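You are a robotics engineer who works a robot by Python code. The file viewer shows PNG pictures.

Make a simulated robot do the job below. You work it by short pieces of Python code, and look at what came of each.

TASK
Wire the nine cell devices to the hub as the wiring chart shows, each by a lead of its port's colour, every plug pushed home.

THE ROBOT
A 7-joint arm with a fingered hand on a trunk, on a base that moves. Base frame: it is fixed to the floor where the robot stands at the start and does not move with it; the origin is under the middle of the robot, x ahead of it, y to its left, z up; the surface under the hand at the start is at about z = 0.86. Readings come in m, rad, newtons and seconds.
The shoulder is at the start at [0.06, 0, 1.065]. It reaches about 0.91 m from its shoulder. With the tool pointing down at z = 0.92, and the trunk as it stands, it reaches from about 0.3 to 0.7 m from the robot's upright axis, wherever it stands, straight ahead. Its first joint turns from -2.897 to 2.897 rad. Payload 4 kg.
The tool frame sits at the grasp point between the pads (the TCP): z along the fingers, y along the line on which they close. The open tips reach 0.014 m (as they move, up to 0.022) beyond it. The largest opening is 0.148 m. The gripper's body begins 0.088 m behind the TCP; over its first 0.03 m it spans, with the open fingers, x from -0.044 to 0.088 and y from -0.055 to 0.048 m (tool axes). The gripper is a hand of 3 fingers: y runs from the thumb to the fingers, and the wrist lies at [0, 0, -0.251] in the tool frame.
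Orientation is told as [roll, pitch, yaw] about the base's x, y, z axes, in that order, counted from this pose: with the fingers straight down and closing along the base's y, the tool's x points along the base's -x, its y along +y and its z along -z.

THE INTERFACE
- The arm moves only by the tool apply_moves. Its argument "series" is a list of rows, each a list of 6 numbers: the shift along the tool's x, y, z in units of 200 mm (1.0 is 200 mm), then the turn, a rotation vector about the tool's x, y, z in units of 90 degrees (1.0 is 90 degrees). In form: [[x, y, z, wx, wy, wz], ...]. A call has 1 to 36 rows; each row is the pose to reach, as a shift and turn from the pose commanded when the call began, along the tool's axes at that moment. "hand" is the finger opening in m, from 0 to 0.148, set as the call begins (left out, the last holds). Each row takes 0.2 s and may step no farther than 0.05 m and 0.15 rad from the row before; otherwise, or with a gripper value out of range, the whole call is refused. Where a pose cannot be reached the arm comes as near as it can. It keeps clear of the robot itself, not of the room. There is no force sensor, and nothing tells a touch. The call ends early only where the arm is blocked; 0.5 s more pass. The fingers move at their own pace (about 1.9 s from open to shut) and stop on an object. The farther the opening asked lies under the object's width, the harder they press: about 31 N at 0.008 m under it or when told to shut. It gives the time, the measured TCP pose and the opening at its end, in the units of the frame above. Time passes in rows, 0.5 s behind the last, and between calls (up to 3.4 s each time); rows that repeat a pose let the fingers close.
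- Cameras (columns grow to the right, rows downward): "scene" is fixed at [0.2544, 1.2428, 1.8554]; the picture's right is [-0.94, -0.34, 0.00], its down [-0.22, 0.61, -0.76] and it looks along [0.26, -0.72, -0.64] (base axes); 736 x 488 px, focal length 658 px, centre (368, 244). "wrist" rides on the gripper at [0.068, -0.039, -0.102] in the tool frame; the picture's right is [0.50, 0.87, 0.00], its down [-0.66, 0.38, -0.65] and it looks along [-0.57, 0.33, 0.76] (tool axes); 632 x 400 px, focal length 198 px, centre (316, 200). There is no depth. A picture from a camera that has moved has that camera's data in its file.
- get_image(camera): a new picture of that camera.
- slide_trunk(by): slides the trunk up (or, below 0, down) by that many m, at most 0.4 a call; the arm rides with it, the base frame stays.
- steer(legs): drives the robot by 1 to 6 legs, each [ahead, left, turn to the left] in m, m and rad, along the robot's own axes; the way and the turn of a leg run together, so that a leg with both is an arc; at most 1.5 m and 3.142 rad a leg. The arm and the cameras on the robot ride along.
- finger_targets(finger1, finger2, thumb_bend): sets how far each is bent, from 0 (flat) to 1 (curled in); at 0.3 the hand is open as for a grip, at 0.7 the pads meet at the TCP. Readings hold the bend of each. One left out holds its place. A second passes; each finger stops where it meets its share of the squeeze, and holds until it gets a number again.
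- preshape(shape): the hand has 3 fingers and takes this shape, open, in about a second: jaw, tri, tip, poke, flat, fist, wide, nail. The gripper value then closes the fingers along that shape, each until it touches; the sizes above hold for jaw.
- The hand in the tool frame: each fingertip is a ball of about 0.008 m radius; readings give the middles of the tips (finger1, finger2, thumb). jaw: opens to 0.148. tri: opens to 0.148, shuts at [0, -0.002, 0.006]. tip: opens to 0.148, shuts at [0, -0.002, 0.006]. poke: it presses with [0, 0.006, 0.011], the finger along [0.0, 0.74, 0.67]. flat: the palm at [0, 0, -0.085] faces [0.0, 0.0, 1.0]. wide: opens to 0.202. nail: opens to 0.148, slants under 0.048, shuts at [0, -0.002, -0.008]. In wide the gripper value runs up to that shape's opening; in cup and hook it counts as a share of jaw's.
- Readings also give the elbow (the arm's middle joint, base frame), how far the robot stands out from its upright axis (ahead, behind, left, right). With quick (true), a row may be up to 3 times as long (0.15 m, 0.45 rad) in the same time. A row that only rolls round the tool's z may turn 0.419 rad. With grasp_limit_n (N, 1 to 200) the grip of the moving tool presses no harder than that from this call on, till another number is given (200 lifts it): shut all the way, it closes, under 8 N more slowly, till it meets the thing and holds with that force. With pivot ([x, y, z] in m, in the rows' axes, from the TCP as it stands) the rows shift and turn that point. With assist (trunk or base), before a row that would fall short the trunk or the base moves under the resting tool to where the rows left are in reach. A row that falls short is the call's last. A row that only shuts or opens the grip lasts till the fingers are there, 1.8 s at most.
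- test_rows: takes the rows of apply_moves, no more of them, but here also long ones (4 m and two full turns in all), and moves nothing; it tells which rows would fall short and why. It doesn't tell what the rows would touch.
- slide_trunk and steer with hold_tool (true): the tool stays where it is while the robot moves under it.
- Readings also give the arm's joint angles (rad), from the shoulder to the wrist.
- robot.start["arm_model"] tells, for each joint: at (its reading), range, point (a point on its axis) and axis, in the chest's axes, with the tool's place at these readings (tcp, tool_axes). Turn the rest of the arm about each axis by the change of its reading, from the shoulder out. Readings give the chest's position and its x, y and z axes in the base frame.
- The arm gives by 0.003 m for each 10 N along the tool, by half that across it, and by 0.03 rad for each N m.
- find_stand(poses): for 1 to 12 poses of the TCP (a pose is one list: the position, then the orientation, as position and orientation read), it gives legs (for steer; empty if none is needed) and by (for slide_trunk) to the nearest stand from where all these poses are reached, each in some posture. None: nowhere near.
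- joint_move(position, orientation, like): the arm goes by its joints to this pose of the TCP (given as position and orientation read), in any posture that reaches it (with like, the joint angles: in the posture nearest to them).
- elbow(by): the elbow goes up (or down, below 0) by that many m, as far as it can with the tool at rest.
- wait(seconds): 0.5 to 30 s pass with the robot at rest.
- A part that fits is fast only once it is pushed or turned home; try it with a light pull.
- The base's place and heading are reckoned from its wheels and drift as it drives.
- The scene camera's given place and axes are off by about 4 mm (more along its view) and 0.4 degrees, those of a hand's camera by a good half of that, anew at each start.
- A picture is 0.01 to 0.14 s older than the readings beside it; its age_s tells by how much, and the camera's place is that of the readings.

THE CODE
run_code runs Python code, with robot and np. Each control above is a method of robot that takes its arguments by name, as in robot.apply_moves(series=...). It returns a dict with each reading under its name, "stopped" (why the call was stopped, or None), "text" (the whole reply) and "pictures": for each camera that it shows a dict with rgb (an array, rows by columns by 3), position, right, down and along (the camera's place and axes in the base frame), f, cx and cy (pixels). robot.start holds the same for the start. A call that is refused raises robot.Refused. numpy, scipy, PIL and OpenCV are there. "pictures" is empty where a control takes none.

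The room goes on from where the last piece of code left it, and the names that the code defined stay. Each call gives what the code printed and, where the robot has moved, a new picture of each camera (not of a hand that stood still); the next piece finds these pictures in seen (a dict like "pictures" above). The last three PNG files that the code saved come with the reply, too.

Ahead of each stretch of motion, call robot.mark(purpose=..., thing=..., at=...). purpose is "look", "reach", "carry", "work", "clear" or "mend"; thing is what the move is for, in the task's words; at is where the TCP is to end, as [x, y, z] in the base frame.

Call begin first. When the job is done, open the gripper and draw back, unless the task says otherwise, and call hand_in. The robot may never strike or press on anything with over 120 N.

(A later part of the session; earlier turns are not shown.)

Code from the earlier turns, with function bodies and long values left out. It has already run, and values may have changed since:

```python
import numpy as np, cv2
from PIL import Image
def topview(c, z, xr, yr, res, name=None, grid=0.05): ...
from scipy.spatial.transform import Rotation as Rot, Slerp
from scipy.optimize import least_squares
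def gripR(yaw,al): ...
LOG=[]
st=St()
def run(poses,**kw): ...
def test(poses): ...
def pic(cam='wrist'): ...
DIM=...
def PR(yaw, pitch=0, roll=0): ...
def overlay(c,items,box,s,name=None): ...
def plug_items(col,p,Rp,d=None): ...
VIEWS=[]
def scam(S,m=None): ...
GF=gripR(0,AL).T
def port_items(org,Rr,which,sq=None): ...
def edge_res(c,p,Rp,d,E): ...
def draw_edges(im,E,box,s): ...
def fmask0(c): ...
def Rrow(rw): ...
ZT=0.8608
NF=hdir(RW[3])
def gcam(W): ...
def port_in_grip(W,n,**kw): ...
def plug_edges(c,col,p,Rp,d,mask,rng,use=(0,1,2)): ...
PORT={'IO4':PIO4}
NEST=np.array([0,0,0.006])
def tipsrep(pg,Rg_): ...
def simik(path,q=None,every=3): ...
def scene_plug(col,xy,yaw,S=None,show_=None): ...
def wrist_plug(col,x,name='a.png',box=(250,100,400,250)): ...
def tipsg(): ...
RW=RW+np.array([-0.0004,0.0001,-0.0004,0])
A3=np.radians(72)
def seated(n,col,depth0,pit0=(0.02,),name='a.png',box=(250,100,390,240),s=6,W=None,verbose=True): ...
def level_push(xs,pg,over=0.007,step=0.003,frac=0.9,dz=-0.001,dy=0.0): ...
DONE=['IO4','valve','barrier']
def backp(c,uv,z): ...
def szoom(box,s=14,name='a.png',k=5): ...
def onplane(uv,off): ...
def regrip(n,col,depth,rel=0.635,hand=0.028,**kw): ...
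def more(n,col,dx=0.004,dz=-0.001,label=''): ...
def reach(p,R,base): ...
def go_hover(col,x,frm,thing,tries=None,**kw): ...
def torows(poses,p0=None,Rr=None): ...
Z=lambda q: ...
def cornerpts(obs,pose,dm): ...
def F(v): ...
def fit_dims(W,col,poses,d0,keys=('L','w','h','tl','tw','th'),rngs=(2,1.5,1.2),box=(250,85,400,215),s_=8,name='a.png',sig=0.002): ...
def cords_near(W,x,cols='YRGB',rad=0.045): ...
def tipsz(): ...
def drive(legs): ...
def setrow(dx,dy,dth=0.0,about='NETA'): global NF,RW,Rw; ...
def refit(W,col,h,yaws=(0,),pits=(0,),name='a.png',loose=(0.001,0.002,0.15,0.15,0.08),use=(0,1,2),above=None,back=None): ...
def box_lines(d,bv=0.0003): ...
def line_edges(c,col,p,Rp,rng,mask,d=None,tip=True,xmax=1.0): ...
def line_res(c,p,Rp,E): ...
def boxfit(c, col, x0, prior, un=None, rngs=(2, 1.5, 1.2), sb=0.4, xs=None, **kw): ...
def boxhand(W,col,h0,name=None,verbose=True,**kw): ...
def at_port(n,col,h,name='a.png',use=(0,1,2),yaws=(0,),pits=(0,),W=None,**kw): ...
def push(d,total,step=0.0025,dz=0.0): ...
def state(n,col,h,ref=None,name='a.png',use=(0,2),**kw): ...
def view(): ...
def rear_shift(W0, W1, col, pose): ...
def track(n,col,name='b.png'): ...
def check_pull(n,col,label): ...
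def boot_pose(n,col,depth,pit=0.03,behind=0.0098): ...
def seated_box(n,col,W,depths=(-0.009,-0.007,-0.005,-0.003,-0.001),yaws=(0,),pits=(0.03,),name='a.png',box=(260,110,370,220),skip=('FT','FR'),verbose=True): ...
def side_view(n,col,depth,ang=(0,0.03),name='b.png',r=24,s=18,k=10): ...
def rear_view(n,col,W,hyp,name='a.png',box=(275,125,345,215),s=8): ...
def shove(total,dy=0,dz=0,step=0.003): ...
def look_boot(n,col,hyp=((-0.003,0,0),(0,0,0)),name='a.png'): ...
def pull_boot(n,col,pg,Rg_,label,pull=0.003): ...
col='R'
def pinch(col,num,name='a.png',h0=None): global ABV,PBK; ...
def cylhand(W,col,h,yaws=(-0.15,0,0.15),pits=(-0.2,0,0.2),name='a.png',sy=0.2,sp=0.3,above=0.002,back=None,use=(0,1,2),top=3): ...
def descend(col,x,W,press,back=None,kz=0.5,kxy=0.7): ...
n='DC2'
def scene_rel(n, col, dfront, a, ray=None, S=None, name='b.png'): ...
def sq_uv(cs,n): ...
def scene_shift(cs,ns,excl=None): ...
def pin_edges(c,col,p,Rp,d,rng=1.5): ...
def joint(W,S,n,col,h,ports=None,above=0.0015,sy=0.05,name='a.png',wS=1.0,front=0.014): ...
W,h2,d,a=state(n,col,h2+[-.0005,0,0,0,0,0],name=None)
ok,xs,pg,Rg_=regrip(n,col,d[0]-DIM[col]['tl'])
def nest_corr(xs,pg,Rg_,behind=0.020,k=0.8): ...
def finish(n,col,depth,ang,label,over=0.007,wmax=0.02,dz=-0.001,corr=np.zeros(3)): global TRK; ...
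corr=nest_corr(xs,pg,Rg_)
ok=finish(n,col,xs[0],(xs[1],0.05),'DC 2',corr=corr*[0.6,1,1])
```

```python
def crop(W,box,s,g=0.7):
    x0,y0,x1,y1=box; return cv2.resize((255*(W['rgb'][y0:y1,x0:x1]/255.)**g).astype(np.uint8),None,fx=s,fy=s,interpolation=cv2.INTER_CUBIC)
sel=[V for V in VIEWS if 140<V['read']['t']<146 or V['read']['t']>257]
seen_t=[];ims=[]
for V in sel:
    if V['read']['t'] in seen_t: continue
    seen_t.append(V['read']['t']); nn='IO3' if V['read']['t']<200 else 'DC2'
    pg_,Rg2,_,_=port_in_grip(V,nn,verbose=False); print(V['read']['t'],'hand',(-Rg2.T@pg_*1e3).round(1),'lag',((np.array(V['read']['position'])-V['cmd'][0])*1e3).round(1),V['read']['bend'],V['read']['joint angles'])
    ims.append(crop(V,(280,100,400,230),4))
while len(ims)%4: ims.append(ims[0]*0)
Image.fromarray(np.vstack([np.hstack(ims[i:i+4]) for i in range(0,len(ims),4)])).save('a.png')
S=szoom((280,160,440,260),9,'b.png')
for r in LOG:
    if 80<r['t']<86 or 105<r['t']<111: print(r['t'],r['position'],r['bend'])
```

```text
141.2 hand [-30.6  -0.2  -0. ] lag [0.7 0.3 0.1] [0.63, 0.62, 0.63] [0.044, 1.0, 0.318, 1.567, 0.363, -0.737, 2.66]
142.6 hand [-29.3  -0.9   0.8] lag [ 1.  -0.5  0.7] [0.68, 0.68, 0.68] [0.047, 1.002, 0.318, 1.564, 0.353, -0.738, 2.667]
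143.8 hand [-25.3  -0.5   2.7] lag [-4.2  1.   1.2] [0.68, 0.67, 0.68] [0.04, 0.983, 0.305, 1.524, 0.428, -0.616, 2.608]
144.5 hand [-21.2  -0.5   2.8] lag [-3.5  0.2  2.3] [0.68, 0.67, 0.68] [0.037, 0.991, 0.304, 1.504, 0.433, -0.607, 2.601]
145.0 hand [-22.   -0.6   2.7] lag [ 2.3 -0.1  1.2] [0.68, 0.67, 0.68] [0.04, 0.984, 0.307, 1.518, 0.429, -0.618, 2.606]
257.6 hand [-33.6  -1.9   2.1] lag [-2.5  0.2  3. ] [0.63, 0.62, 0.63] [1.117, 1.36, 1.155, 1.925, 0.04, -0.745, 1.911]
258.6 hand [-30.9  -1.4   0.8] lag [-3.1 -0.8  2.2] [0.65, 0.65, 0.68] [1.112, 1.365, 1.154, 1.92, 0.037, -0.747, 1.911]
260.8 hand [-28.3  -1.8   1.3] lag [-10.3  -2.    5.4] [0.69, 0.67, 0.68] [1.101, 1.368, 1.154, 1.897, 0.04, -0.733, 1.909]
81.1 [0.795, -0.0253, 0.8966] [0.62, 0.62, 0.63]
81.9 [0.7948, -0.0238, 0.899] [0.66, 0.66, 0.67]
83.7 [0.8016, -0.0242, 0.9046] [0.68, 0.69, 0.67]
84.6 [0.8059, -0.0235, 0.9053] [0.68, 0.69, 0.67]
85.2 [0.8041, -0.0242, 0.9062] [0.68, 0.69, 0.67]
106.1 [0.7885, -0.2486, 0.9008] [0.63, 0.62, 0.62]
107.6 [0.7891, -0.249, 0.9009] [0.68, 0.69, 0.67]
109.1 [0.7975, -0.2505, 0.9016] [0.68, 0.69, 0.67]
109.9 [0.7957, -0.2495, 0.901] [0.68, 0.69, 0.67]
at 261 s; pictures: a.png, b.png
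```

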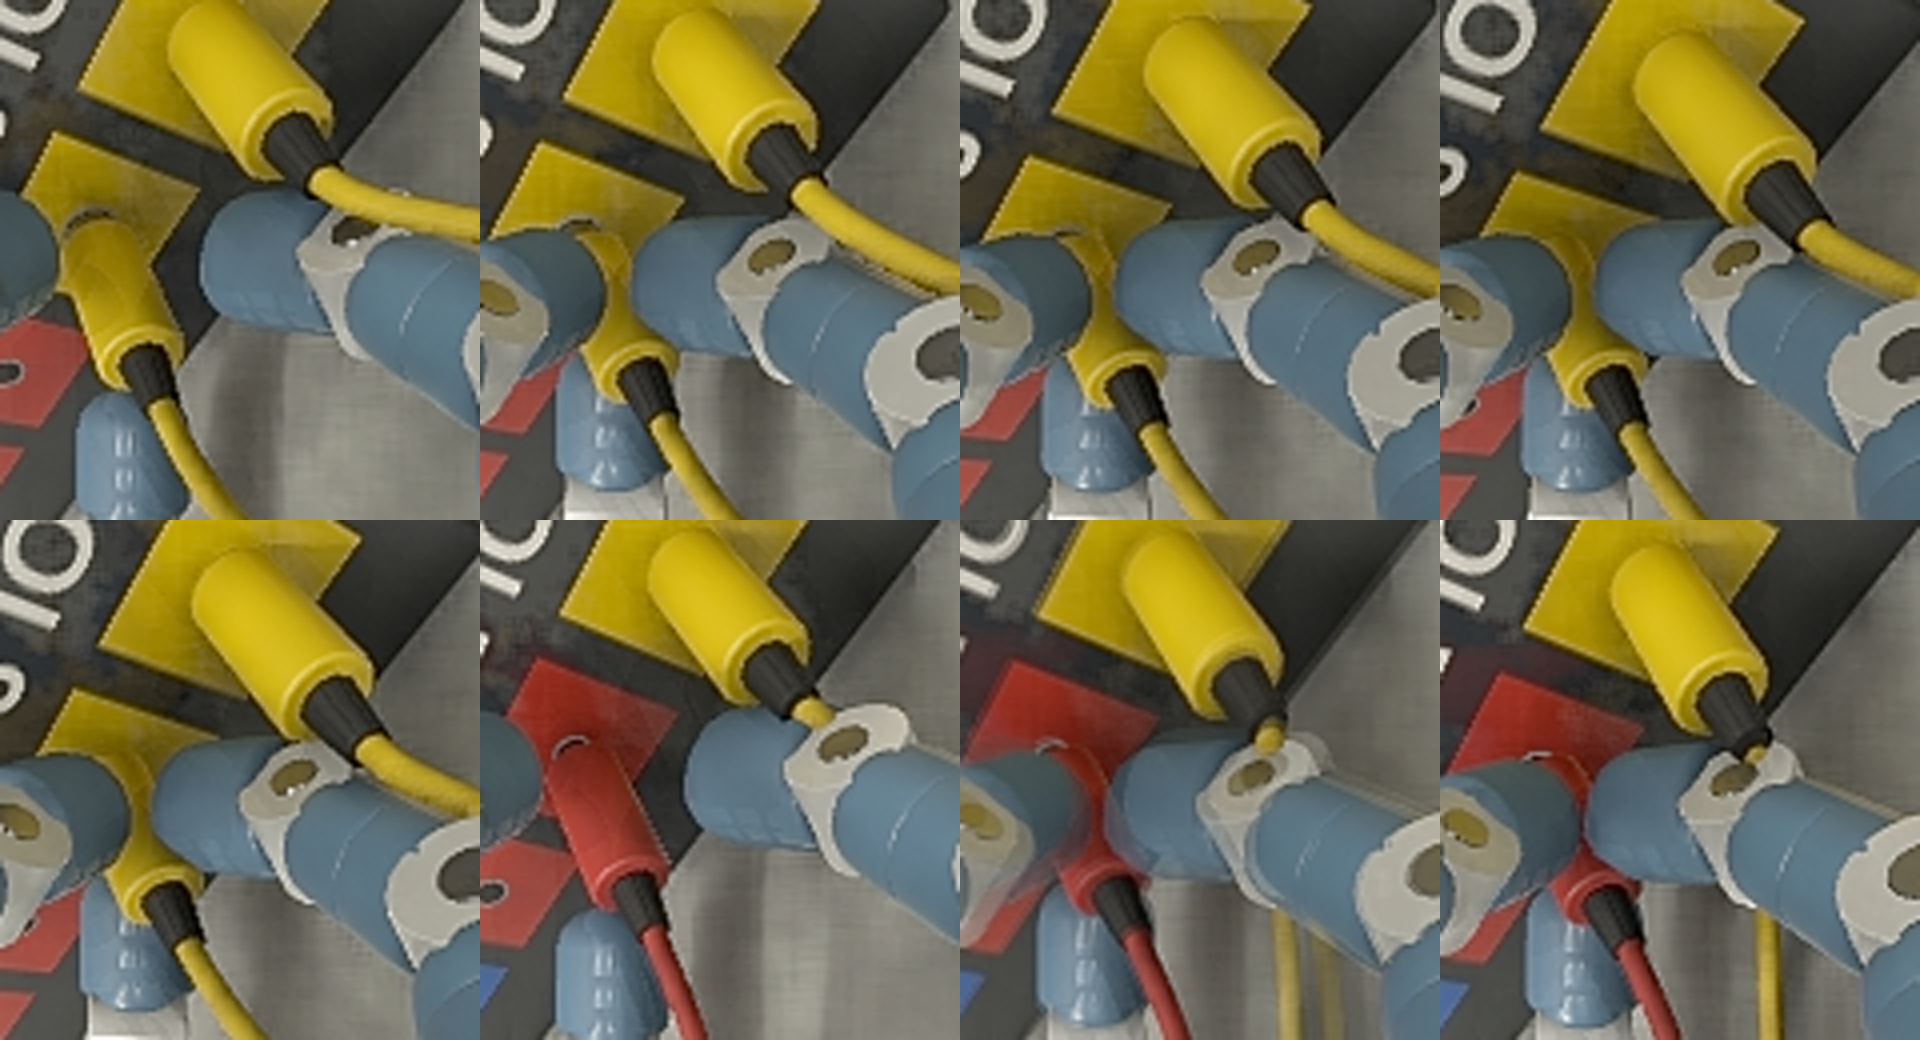

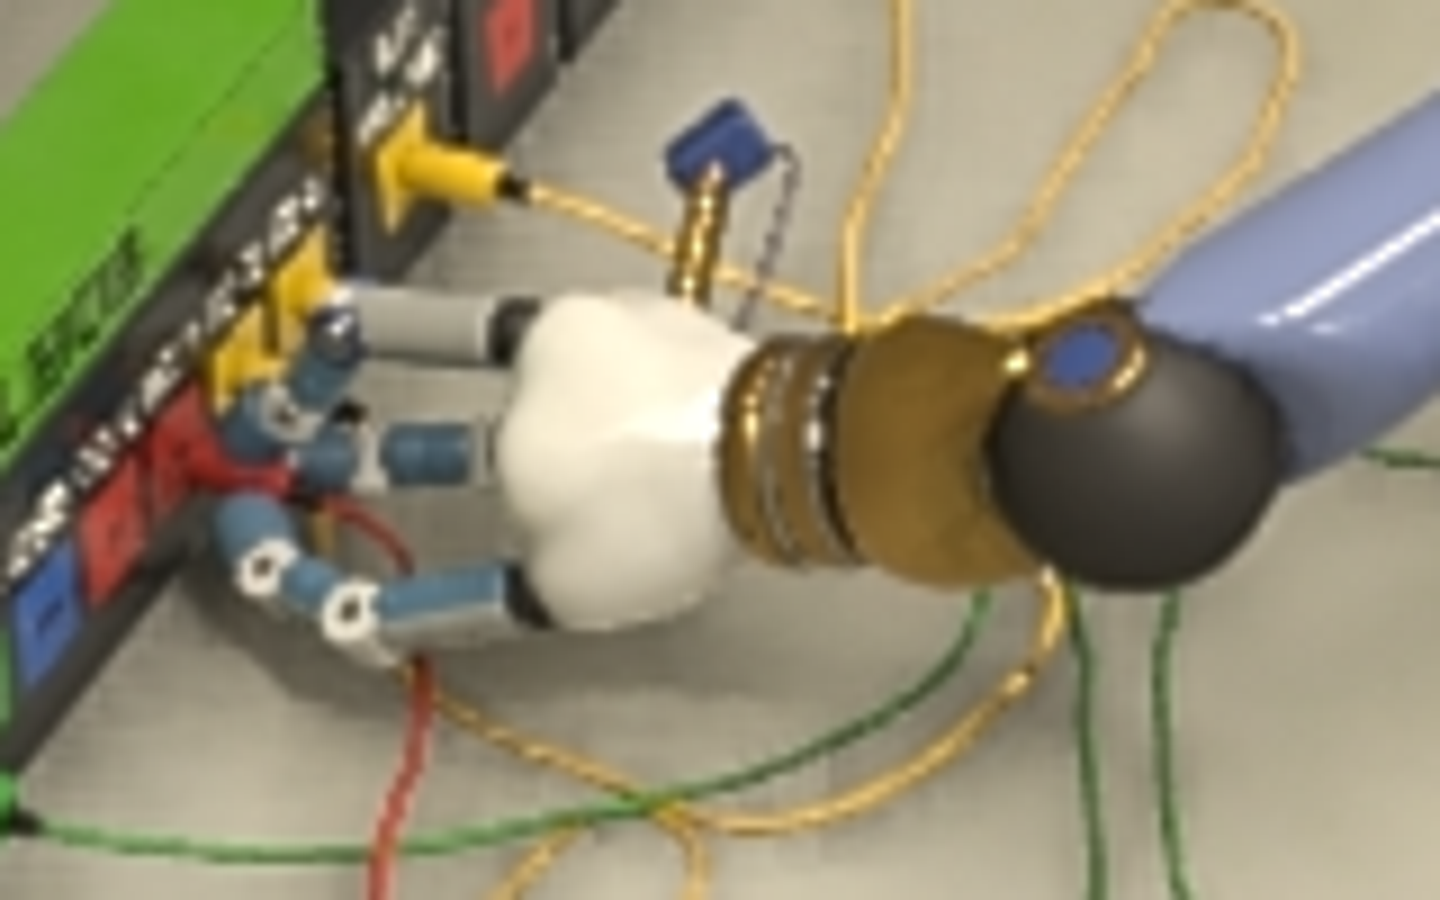

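```python
def tri_pose(n,depth,behind=0.020,dyaw=0.0,alpha=None,pit=0.03,roll=0.0):
    R3=Rot.from_rotvec(NF*roll).as_matrix()@gripR(RW[3]+dyaw,alpha or A3); nest=PORT[n]+Rrow(RW)@(PR(0,pit)@np.array([depth-behind,0,0]))
    return nest-R3@NEST,R3
p3,R3=tri_pose(n,-0.005,dyaw=-0.31); p3=p3-np.array([-0.0015,0,0.0018])
pa=st.p-NF*0.008
sl=Slerp([0,1],Rot.from_matrix([st.R,R3]))
path=[(pa,st.R),(pa-NF*0.002,st.R)]+[(pa+(p3-pa)*t-NF*0.003*np.sin(np.pi*t),sl(t).as_matrix()) for t in(0.3,0.65,0.92,1)]
r=test(path+[(p3+NF*0.015,R3)]); simik(path)
```

```text
every row is in reach
fingertips at the last pose, as now bent (base frame): [[0.821, 0.112, 0.894], [0.828, 0.132, 0.891], [0.828, 0.119, 0.908]]
0 [ 1.09  1.38  1.15  1.88  0.03 -0.71  1.91] 0.0
3 [ 1.    1.38  1.16  1.91  0.16 -1.01  1.92] 0.0
5 [ 0.93  1.39  1.17  1.89  0.23 -1.15  1.92] 0.0
at 261 s; pictures: scene, wrist
```

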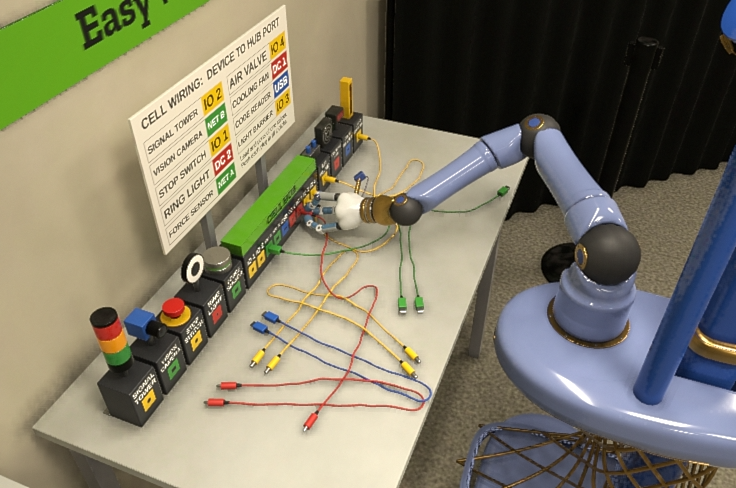

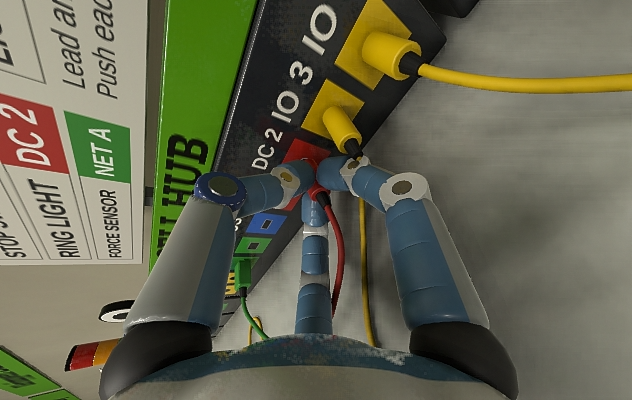

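```python
robot.mark(purpose='mend',thing='grip the red plug in DC 2 anew, clear of its neighbour',at=p3.tolist())
run(path,hand=0.025)
xs,W,(pg,Rg_)=seated(n,col,[-0.005,-0.003],[0.03,0.1],name='b.png'); tipsrep(pg,Rg_); corr=nest_corr(xs,pg,Rg_)
```

```text
t 262.3 rows 6 err mm [0.6 1.1 2.5] rad [ 0.005 -0.006  0.001] q [0.941, 1.381, 1.171, 1.904, 0.222, -1.155, 1.93] 
DC2 body front to plate mm -4.3 yaw,pitch [-0.01   0.099] n 63 score 57.4 | hand vs port [-27.42   3.11   1.76] minus command [1.5 1.3 2.5]
tips vs port [[-30.6, -15.6, -11.1], [-19.3, 19.6, -9.2], [-16.7, -0.4, 18.8]] [0.62, 0.63, 0.63] 0.0259
nest off mm [2.2 1.1 2.4]
at 262 s; pictures: scene, wrist, b.png
```

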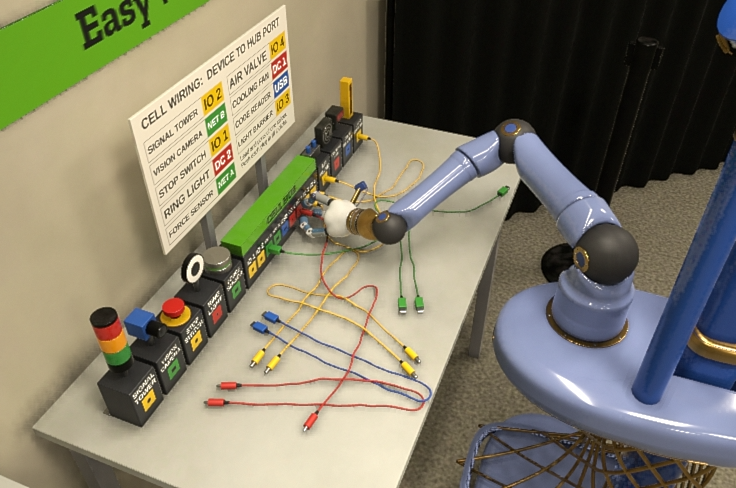

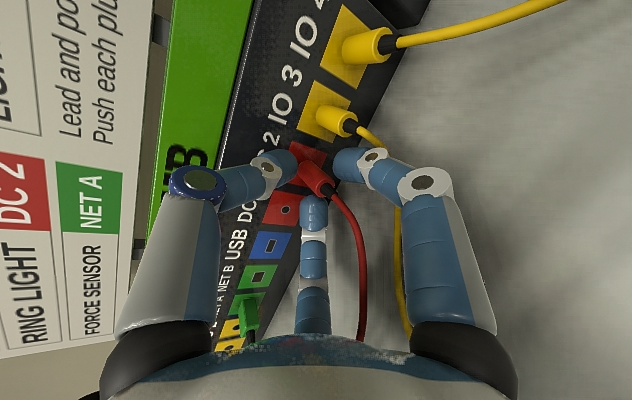

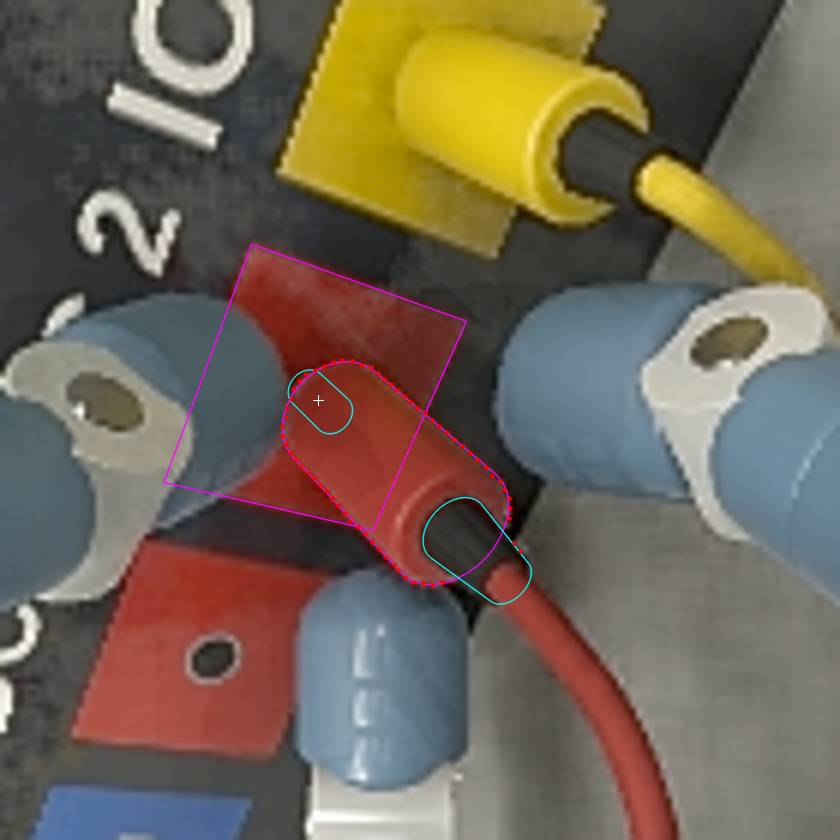

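```python
def finish(n,col,depth,ang,label,over=0.007,wmax=0.02,dz=-0.0005,corr=np.zeros(3),frac=None):
    global TRK
    robot.mark(purpose='work',thing='push the plug home in %s'%label,at=(st.p+NF*(0.001-depth)).tolist())
    run([(st.p+Rrow(RW)@corr,st.R)]*(1 if not corr.any() else 4),hand=0.0); W0=view(); pg,Rg_,_,_=port_in_grip(W0,n,verbose=False); tipsrep(pg,Rg_)
    TRK=dict(W=W0,hand=-Rg_.T@pg,depth=depth,pose=(pg+Rg_@np.array([depth,0,0]),Rg_@PR(*ang)))
    if st.last['width']>wmax: print('grip too wide'); return False
    level_push(np.array([depth,ang[0],ang[1]]),pg,over=over,dz=dz,frac=(0.9 if max(abs(np.array(ang)))>0.06 else 0) if frac is None else frac)
    return check_pull(n,col,label)
ok=finish(n,col,xs[0],(xs[1],0.07),'DC 2',corr=np.array([-0.003,-0.0008,-0.0012]),over=0.009,frac=0.7); print(ok)
```

```text
t 263.5 rows 4 err mm [3.4 1.2 3.7] rad [ 0.005 -0.007  0.003] q [0.944, 1.382, 1.168, 1.911, 0.215, -1.159, 1.934] 
tips vs port [[-29.3, -7.9, -6.2], [-22.3, 13.6, -6.0], [-20.8, 1.1, 10.1]] [0.68, 0.68, 0.67] 0.0109
t 264.9 rows 6 err mm [-6.8  3.1  3.5] rad [ 0.002 -0.01  -0.006] q [0.925, 1.358, 1.176, 1.88, 0.302, -1.126, 1.888] 
DC2 body front to plate mm -6.35 yaw,pitch [-0.005  0.003] n 14 score 7.6 | hand vs port [-25.31   4.16   2.84] minus command [-6.8  3.4  3.8]
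tips vs port [[-27.0, -7.1, -5.0], [-20.4, 13.1, -5.8], [-19.8, 2.4, 10.2]] [0.68, 0.68, 0.67] 0.0125
tracked: body front to plate mm -5.11 | hand went 3.61 plug in hand -4.42 across px -0.0 corr 0.944
not surely home
False
at 265 s; pictures: scene, wrist, b.png
```

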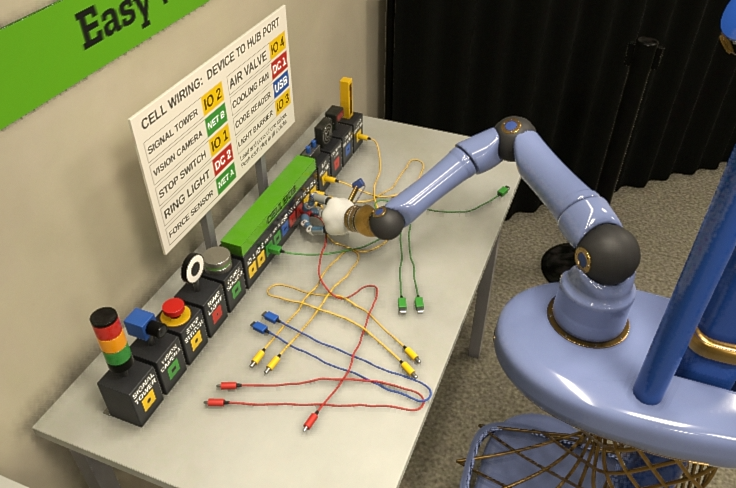

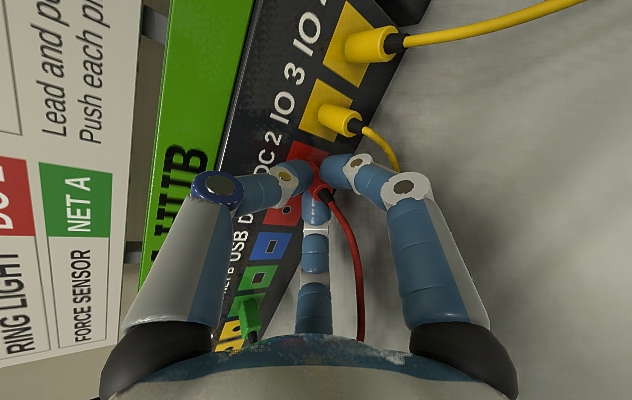

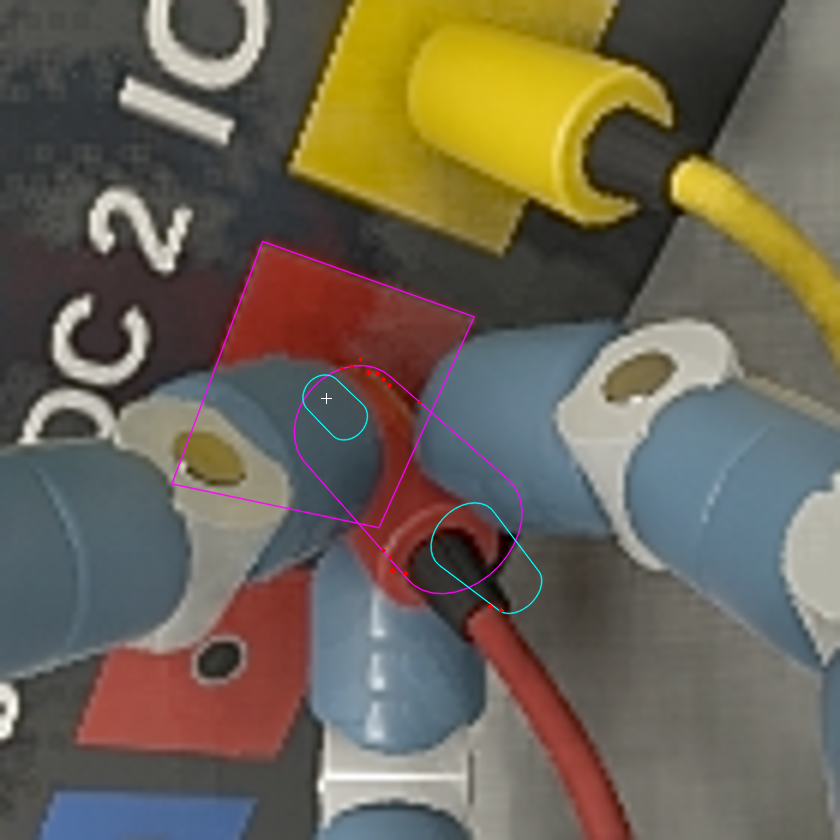

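```python
def seated2(n,col,W,depths=(-0.005,-0.002),yaws=(-0.15,0,0.15),pits=(0,0.1),name='a.png',box=(275,125,365,215),s=9,top=2):
    pg,Rg_,x,og=port_in_grip(W,n,verbose=False); c=gcam(W); m=fmask0(c); d=DIM[col]; out=[]
    un=lambda x:(pg+Rg_@(PR(x[1],x[2])@np.array([x[0],0,0])+[0,x[3],x[4]]),Rg_@PR(x[1],x[2]),d)
    for d0 in depths:
     for y0 in yaws:
      for p0 in pits:
        x=np.array([d0,y0,p0,0,0])
        for rng in(3,2,1.3):
            E=plug_edges(c,col,*un(x),m,rng,(0,2)); w=np.ones(len(E))
            if len(E)<8: break
            for it in range(2):
                s_=least_squares(lambda x:np.r_[w*edge_res(c,*un(x),E)/0.7,x[1]/0.2,(x[2]-0.03)/0.2,x[3:]/0.0003],x,x_scale=[1e-3,.03,.03,1e-3,1e-3]); x=s_.x; w=1/np.sqrt(1+(edge_res(c,*un(x),E)/0.4)**2)
        if len(E)>=8: out.append((np.exp(-(edge_res(c,*un(x),E)/0.5)**2).sum(),x,E,np.sqrt(np.diag(np.linalg.inv(s_.jac.T@s_.jac)))))
    out.sort(key=lambda b:-b[0])
    for sc,x,E,sd in out[:top]: print(n,'front %.1f'%(x[0]*1e3),'yaw,pitch',x[1:3].round(3),'sd %.1f'%(sd[0]*1e3),sd[1:3].round(3),'n',len(E),'score %.1f'%sc)
    sc,x,E,sd=out[0]
    if name:
        c['rgb']=(255*(c['rgb']/255.)**0.7).astype(np.uint8)
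        Image.fromarray(draw_edges(overlay(c,plug_items(col,*un(x)[:2])+port_items(og,Rg_,[n]),box,s),E,box,s)).save(name)
    return x,pg,Rg_
W=view(); xs,pg,Rg_=seated2(n,col,W,top=4); tipsrep(pg,Rg_)
S=side_view(n,col,xs[0],(xs[1],xs[2]))
```

```text
DC2 front -3.9 yaw,pitch [-0.128  0.03 ] sd 1.2 [0.033 0.048] n 36 score 27.3
DC2 front -3.8 yaw,pitch [-0.129  0.033] sd 1.3 [0.036 0.053] n 33 score 24.7
DC2 front -0.9 yaw,pitch [-0.246  0.184] sd 0.9 [0.045 0.064] n 38 score 23.6
DC2 front -2.0 yaw,pitch [-0.201  0.126] sd 1.2 [0.046 0.065] n 36 score 21.8
tips vs port [[-27.0, -7.1, -5.0], [-20.4, 13.1, -5.8], [-19.8, 2.4, 10.2]] [0.68, 0.68, 0.67] 0.0125
at 265 s; pictures: a.png, b.png
```

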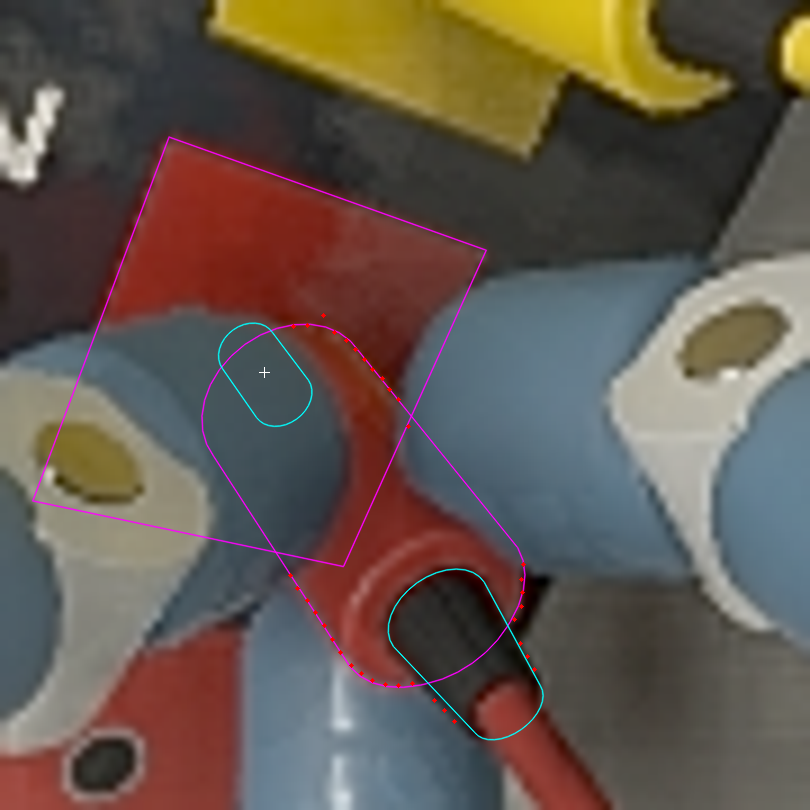

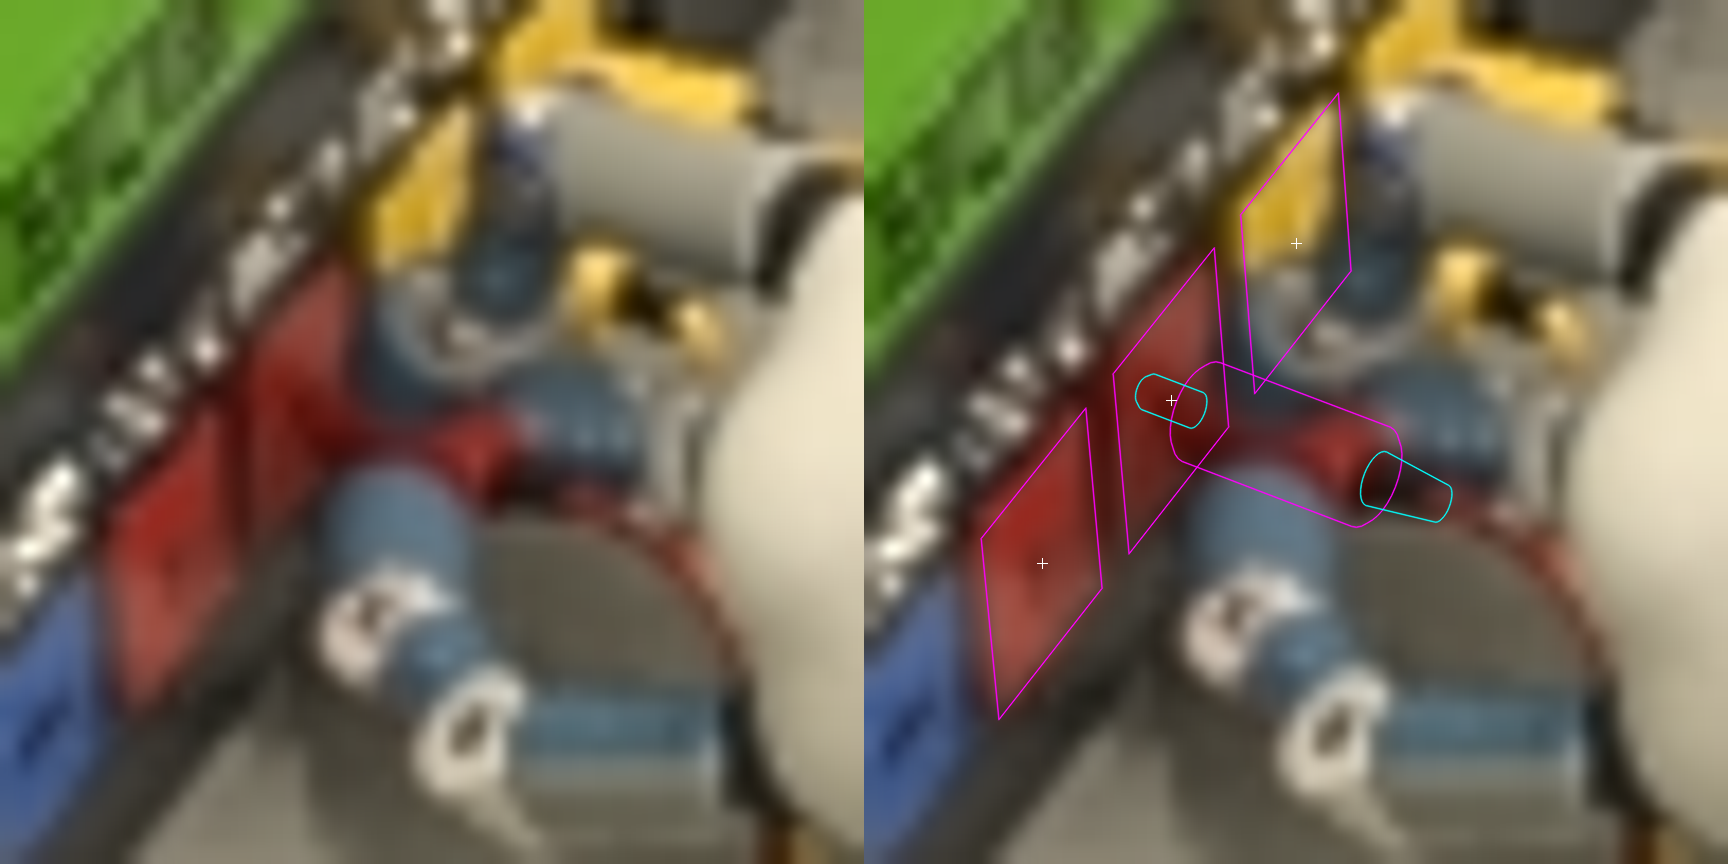

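```python
def steer_push(pg,dyaw,dpit,dx,dy=0.0,dz=0.0,k=3):
    G=st.R@GF; port=st.p+G@pg; Rr=Rrow(RW); rv=Rot.from_matrix(Rr@PR(dyaw,dpit)@Rr.T).as_rotvec(); path=[]
    for i in range(k):
        t=min(1,(i+1)/(k-1)); dR=Rot.from_rotvec(rv*t).as_matrix(); path.append((port+dR@(st.p-port)+Rr@np.array([dx*(i+1)/k,dy*t,dz*t]),dR@st.R))
    return run(path)
steer_push(pg,0.13,0,0.003,dy=-0.001,k=4)
W=view(); xs,pg,Rg_=seated2(n,col,W,top=3,yaws=(-0.08,0,0.08),depths=(-0.004,-0.002,0)); tipsrep(pg,Rg_); print('hand',(-Rg_.T@pg*1e3).round(1))
```

```text
t 265.8 rows 4 err mm [-5.4  3.7  3.4] rad [-0.    -0.013 -0.003] q [1.0, 1.351, 1.168, 1.881, 0.225, -0.939, 1.864] 
DC2 front 1.5 yaw,pitch [-0.029  0.107] sd 1.6 [0.062 0.095] n 31 score 22.4
DC2 front 2.4 yaw,pitch [-0.073  0.169] sd 1.2 [0.059 0.088] n 30 score 20.3
DC2 front 3.0 yaw,pitch [-0.108  0.217] sd 1.0 [0.06  0.088] n 31 score 19.3
tips vs port [[-20.0, -11.6, -2.5], [-18.7, 9.8, -7.5], [-15.5, -0.2, 9.7]] [0.68, 0.68, 0.67] 0.0126
hand [-21.    0.8   2.8]
at 266 s; pictures: scene, wrist, a.png
```

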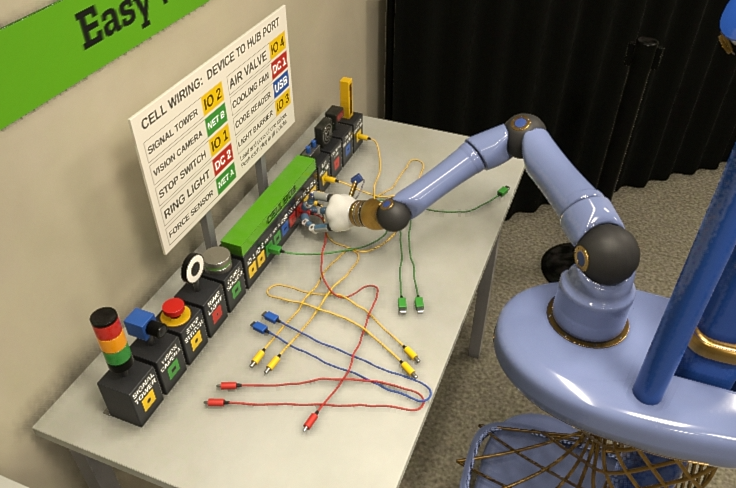

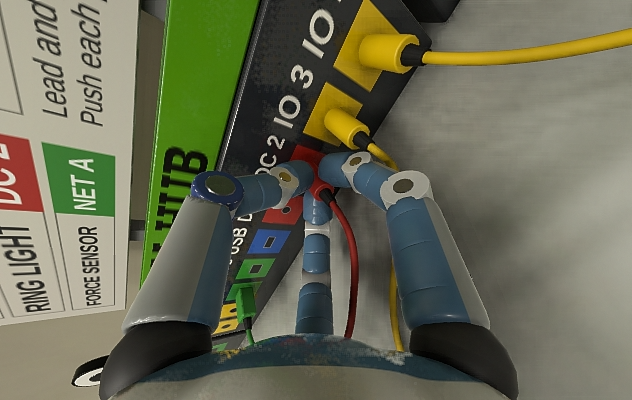

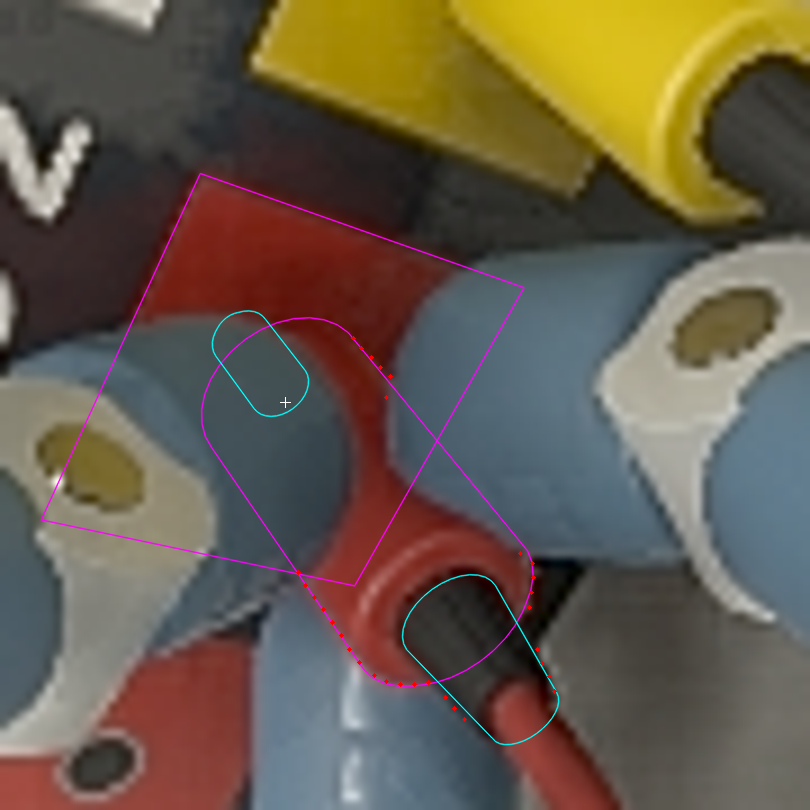

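```python
W0=W; hand0=-Rg_.T@pg
robot.mark(purpose='work',thing='light pull on the plug in DC 2',at=(st.p-NF*0.0105).tolist())
v_=np.array([-0.0105,0.0015,0.001]); run([(st.p+Rrow(RW)@(v_*t),st.R) for t in(0.55,1)])
W=view(); xs,pg2,Rg2=seated2(n,col,W,top=3,yaws=(-0.05,0.05),depths=(-0.004,-0.002,0)); tipsrep(pg2,Rg2); print('hand',(-Rg2.T@pg2*1e3).round(1))
print(rear_shift(W0,W,col,(pg,Rg_)))
```

```text
t 266.5 rows 2 err mm [3.9 1.9 2.3] rad [-0.001 -0.013 -0.   ] q [1.009, 1.347, 1.169, 1.899, 0.22, -0.948, 1.868] 
DC2 front 1.2 yaw,pitch [-0.032  0.1  ] sd 1.7 [0.066 0.099] n 27 score 20.3
DC2 front 1.1 yaw,pitch [-0.025  0.095] sd 1.6 [0.06  0.091] n 29 score 20.1
DC2 front 1.1 yaw,pitch [-0.028  0.094] sd 1.7 [0.065 0.098] n 27 score 20.0
tips vs port [[-21.5, -11.4, -2.7], [-18.2, 10.4, -7.1], [-15.8, 0.1, 10.2]] [0.68, 0.68, 0.67] 0.0123
hand [-22.6   1.    2.6]
(np.float64(0.0015941108025236022), np.float64(0.2014768406039088), np.float64(0.995851424149964))
at 267 s; pictures: scene, wrist, a.png
```

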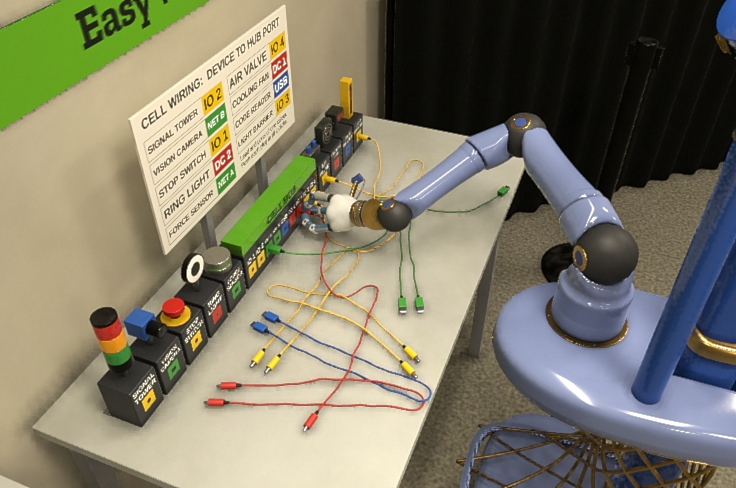

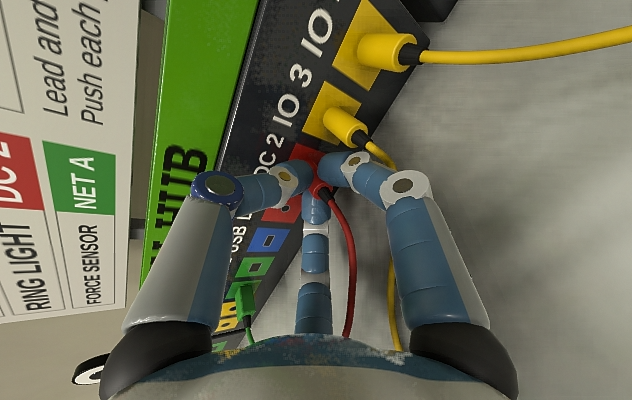

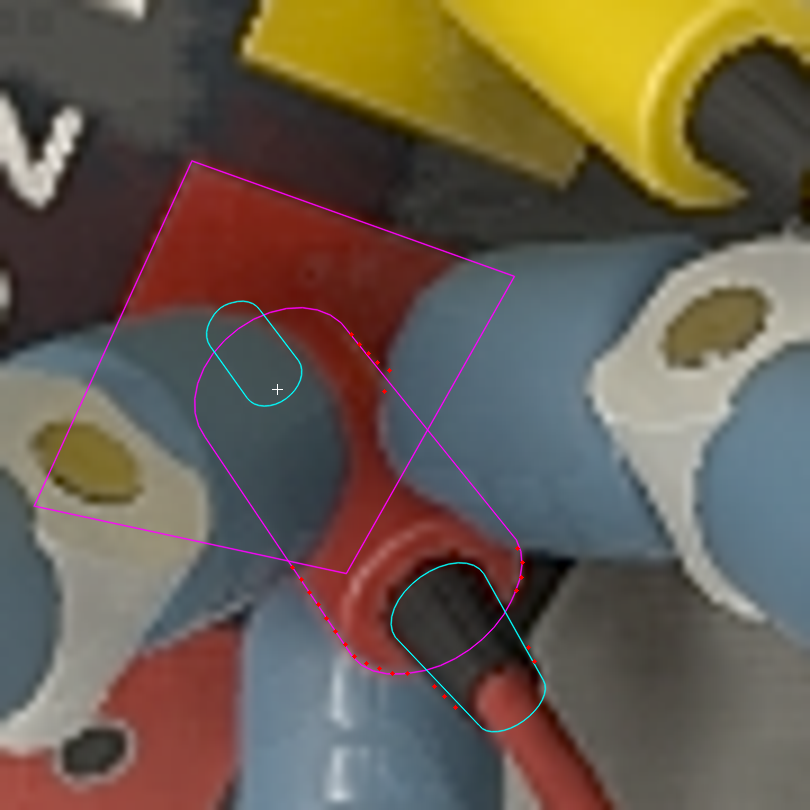

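```python
DONE.append('DC2'); print(DONE)
def survey(xr=(0.34,0.92),yr=(-0.32,0.80),res=0.0008,name='a.png',k=8):
    S=pic('scene'); S['rgb']=np.mean([pic('scene')['rgb'] for _ in range(k)],0).round().astype(np.uint8)
    topview(scam(S),ZT+0.003,xr,yr,res,name); return S
S=survey((0.36,0.88),(0.05,0.76),0.0005)
Image.fromarray(S['rgb'][260:460,190:450]).resize((1560,1200),Image.BICUBIC).save('b.png')
```

```text
['IO4', 'valve', 'barrier', 'IO3', 'NETA', 'DC2']
at 267 s; pictures: a.png, b.png
```

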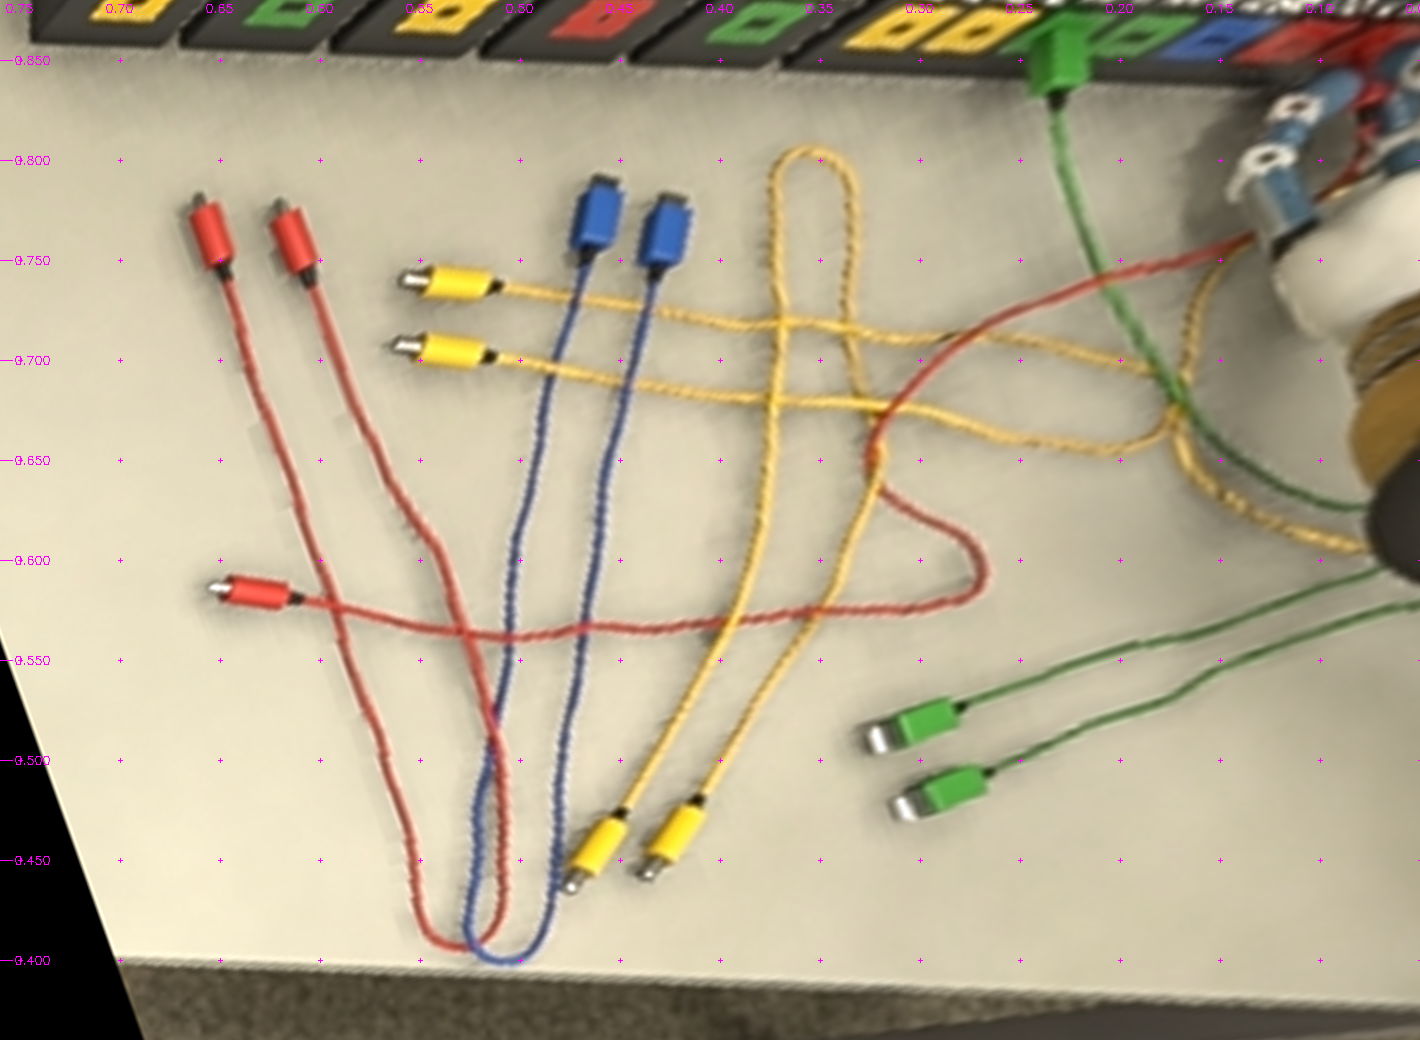

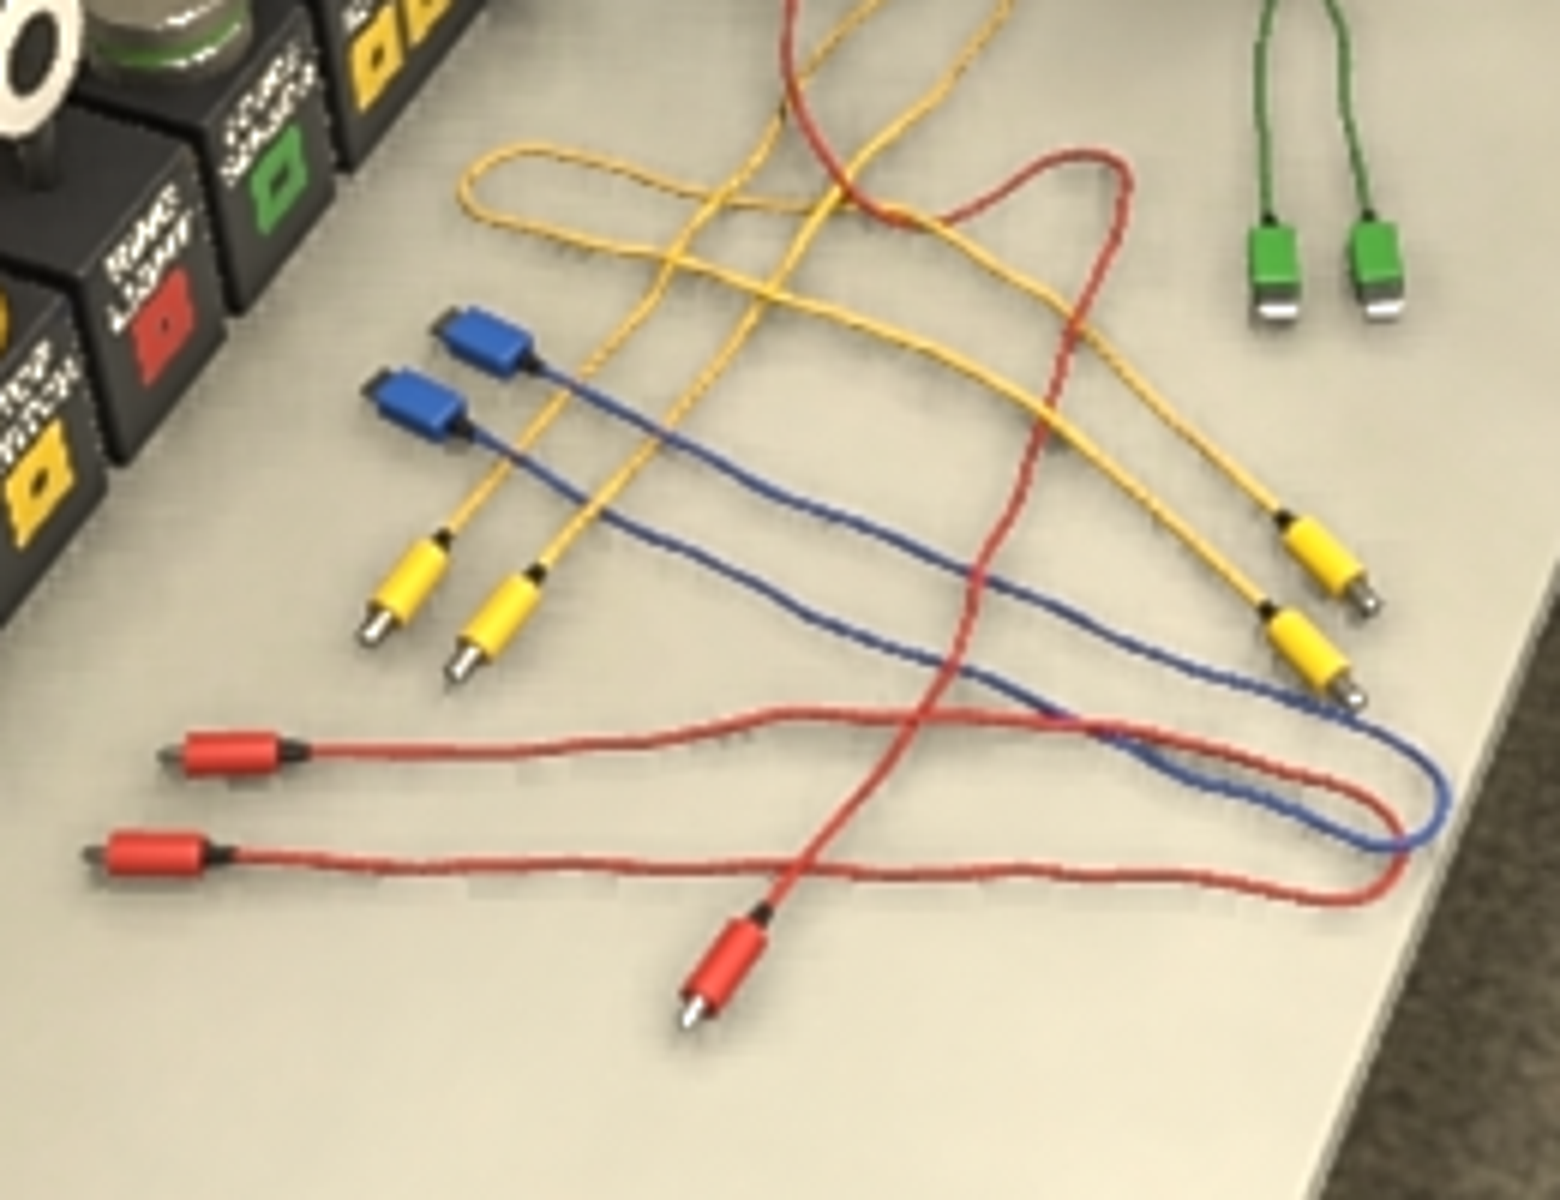

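```python
cs=scam(S); print(backp(cs,[[35,428],[130,459],[215,487],[400,487],[440,375]],ZT).round(3))
col='R'; x=scene_plug(col,(0.77,0.616),0.3,S=S)+[0.001,0.002,0]; xa=scene_plug(col,(0.776,0.657),0.3,S=S)
ok=go_hover(col,x,'DC 2','plug of the red lead that lies on top (to lay it aside)')
if ok:
    x,W=wrist_plug(col,x); cords_near(W,x); side_view('DC2','R',0.0)
```

```text
[[1.037 0.808 0.861]
 [0.843 0.803 0.861]
 [0.681 0.8   0.861]
 [0.397 0.698 0.861]
 [0.395 0.453 0.861]]
scene plug [0.7696 0.6207 0.3799] 0.126
scene plug [0.7728 0.661  0.3405] 0.125
t 268.5 rows 3 err mm [0.1 1.4 1.1] rad [ 0.001 -0.009 -0.002] q [1.059, 1.33, 1.173, 1.991, 0.209, -0.988, 1.883] 
t 272.6 rows 15 err mm [4.8 3.4 1.7] rad [-0.     0.    -0.006] q [0.031, 1.19, 1.208, 1.422, 1.349, -0.922, 1.189] 
vs cmd: cam [4.2 2.7 3.5] [ 0.0007 -0.0015 -0.0043] read [4.7 3.7 1.8] [-0.      0.0001 -0.0057] fk [3.9 2.7 3.4] [ 0.     -0.0012 -0.0032]
wrist plug [0.7704 0.6223 0.3924] 0.097 edges [0.7701 0.6221 0.3854] 50 0.29
[('R', -25, [9.0, 10.0]), ('R', -5, [10.0, 43.0]), ('R', 5, [33.0, 44.0]), ('R', 15, [33.0, 43.0])]
at 274 s; pictures: scene, wrist, a.png, b.png
```

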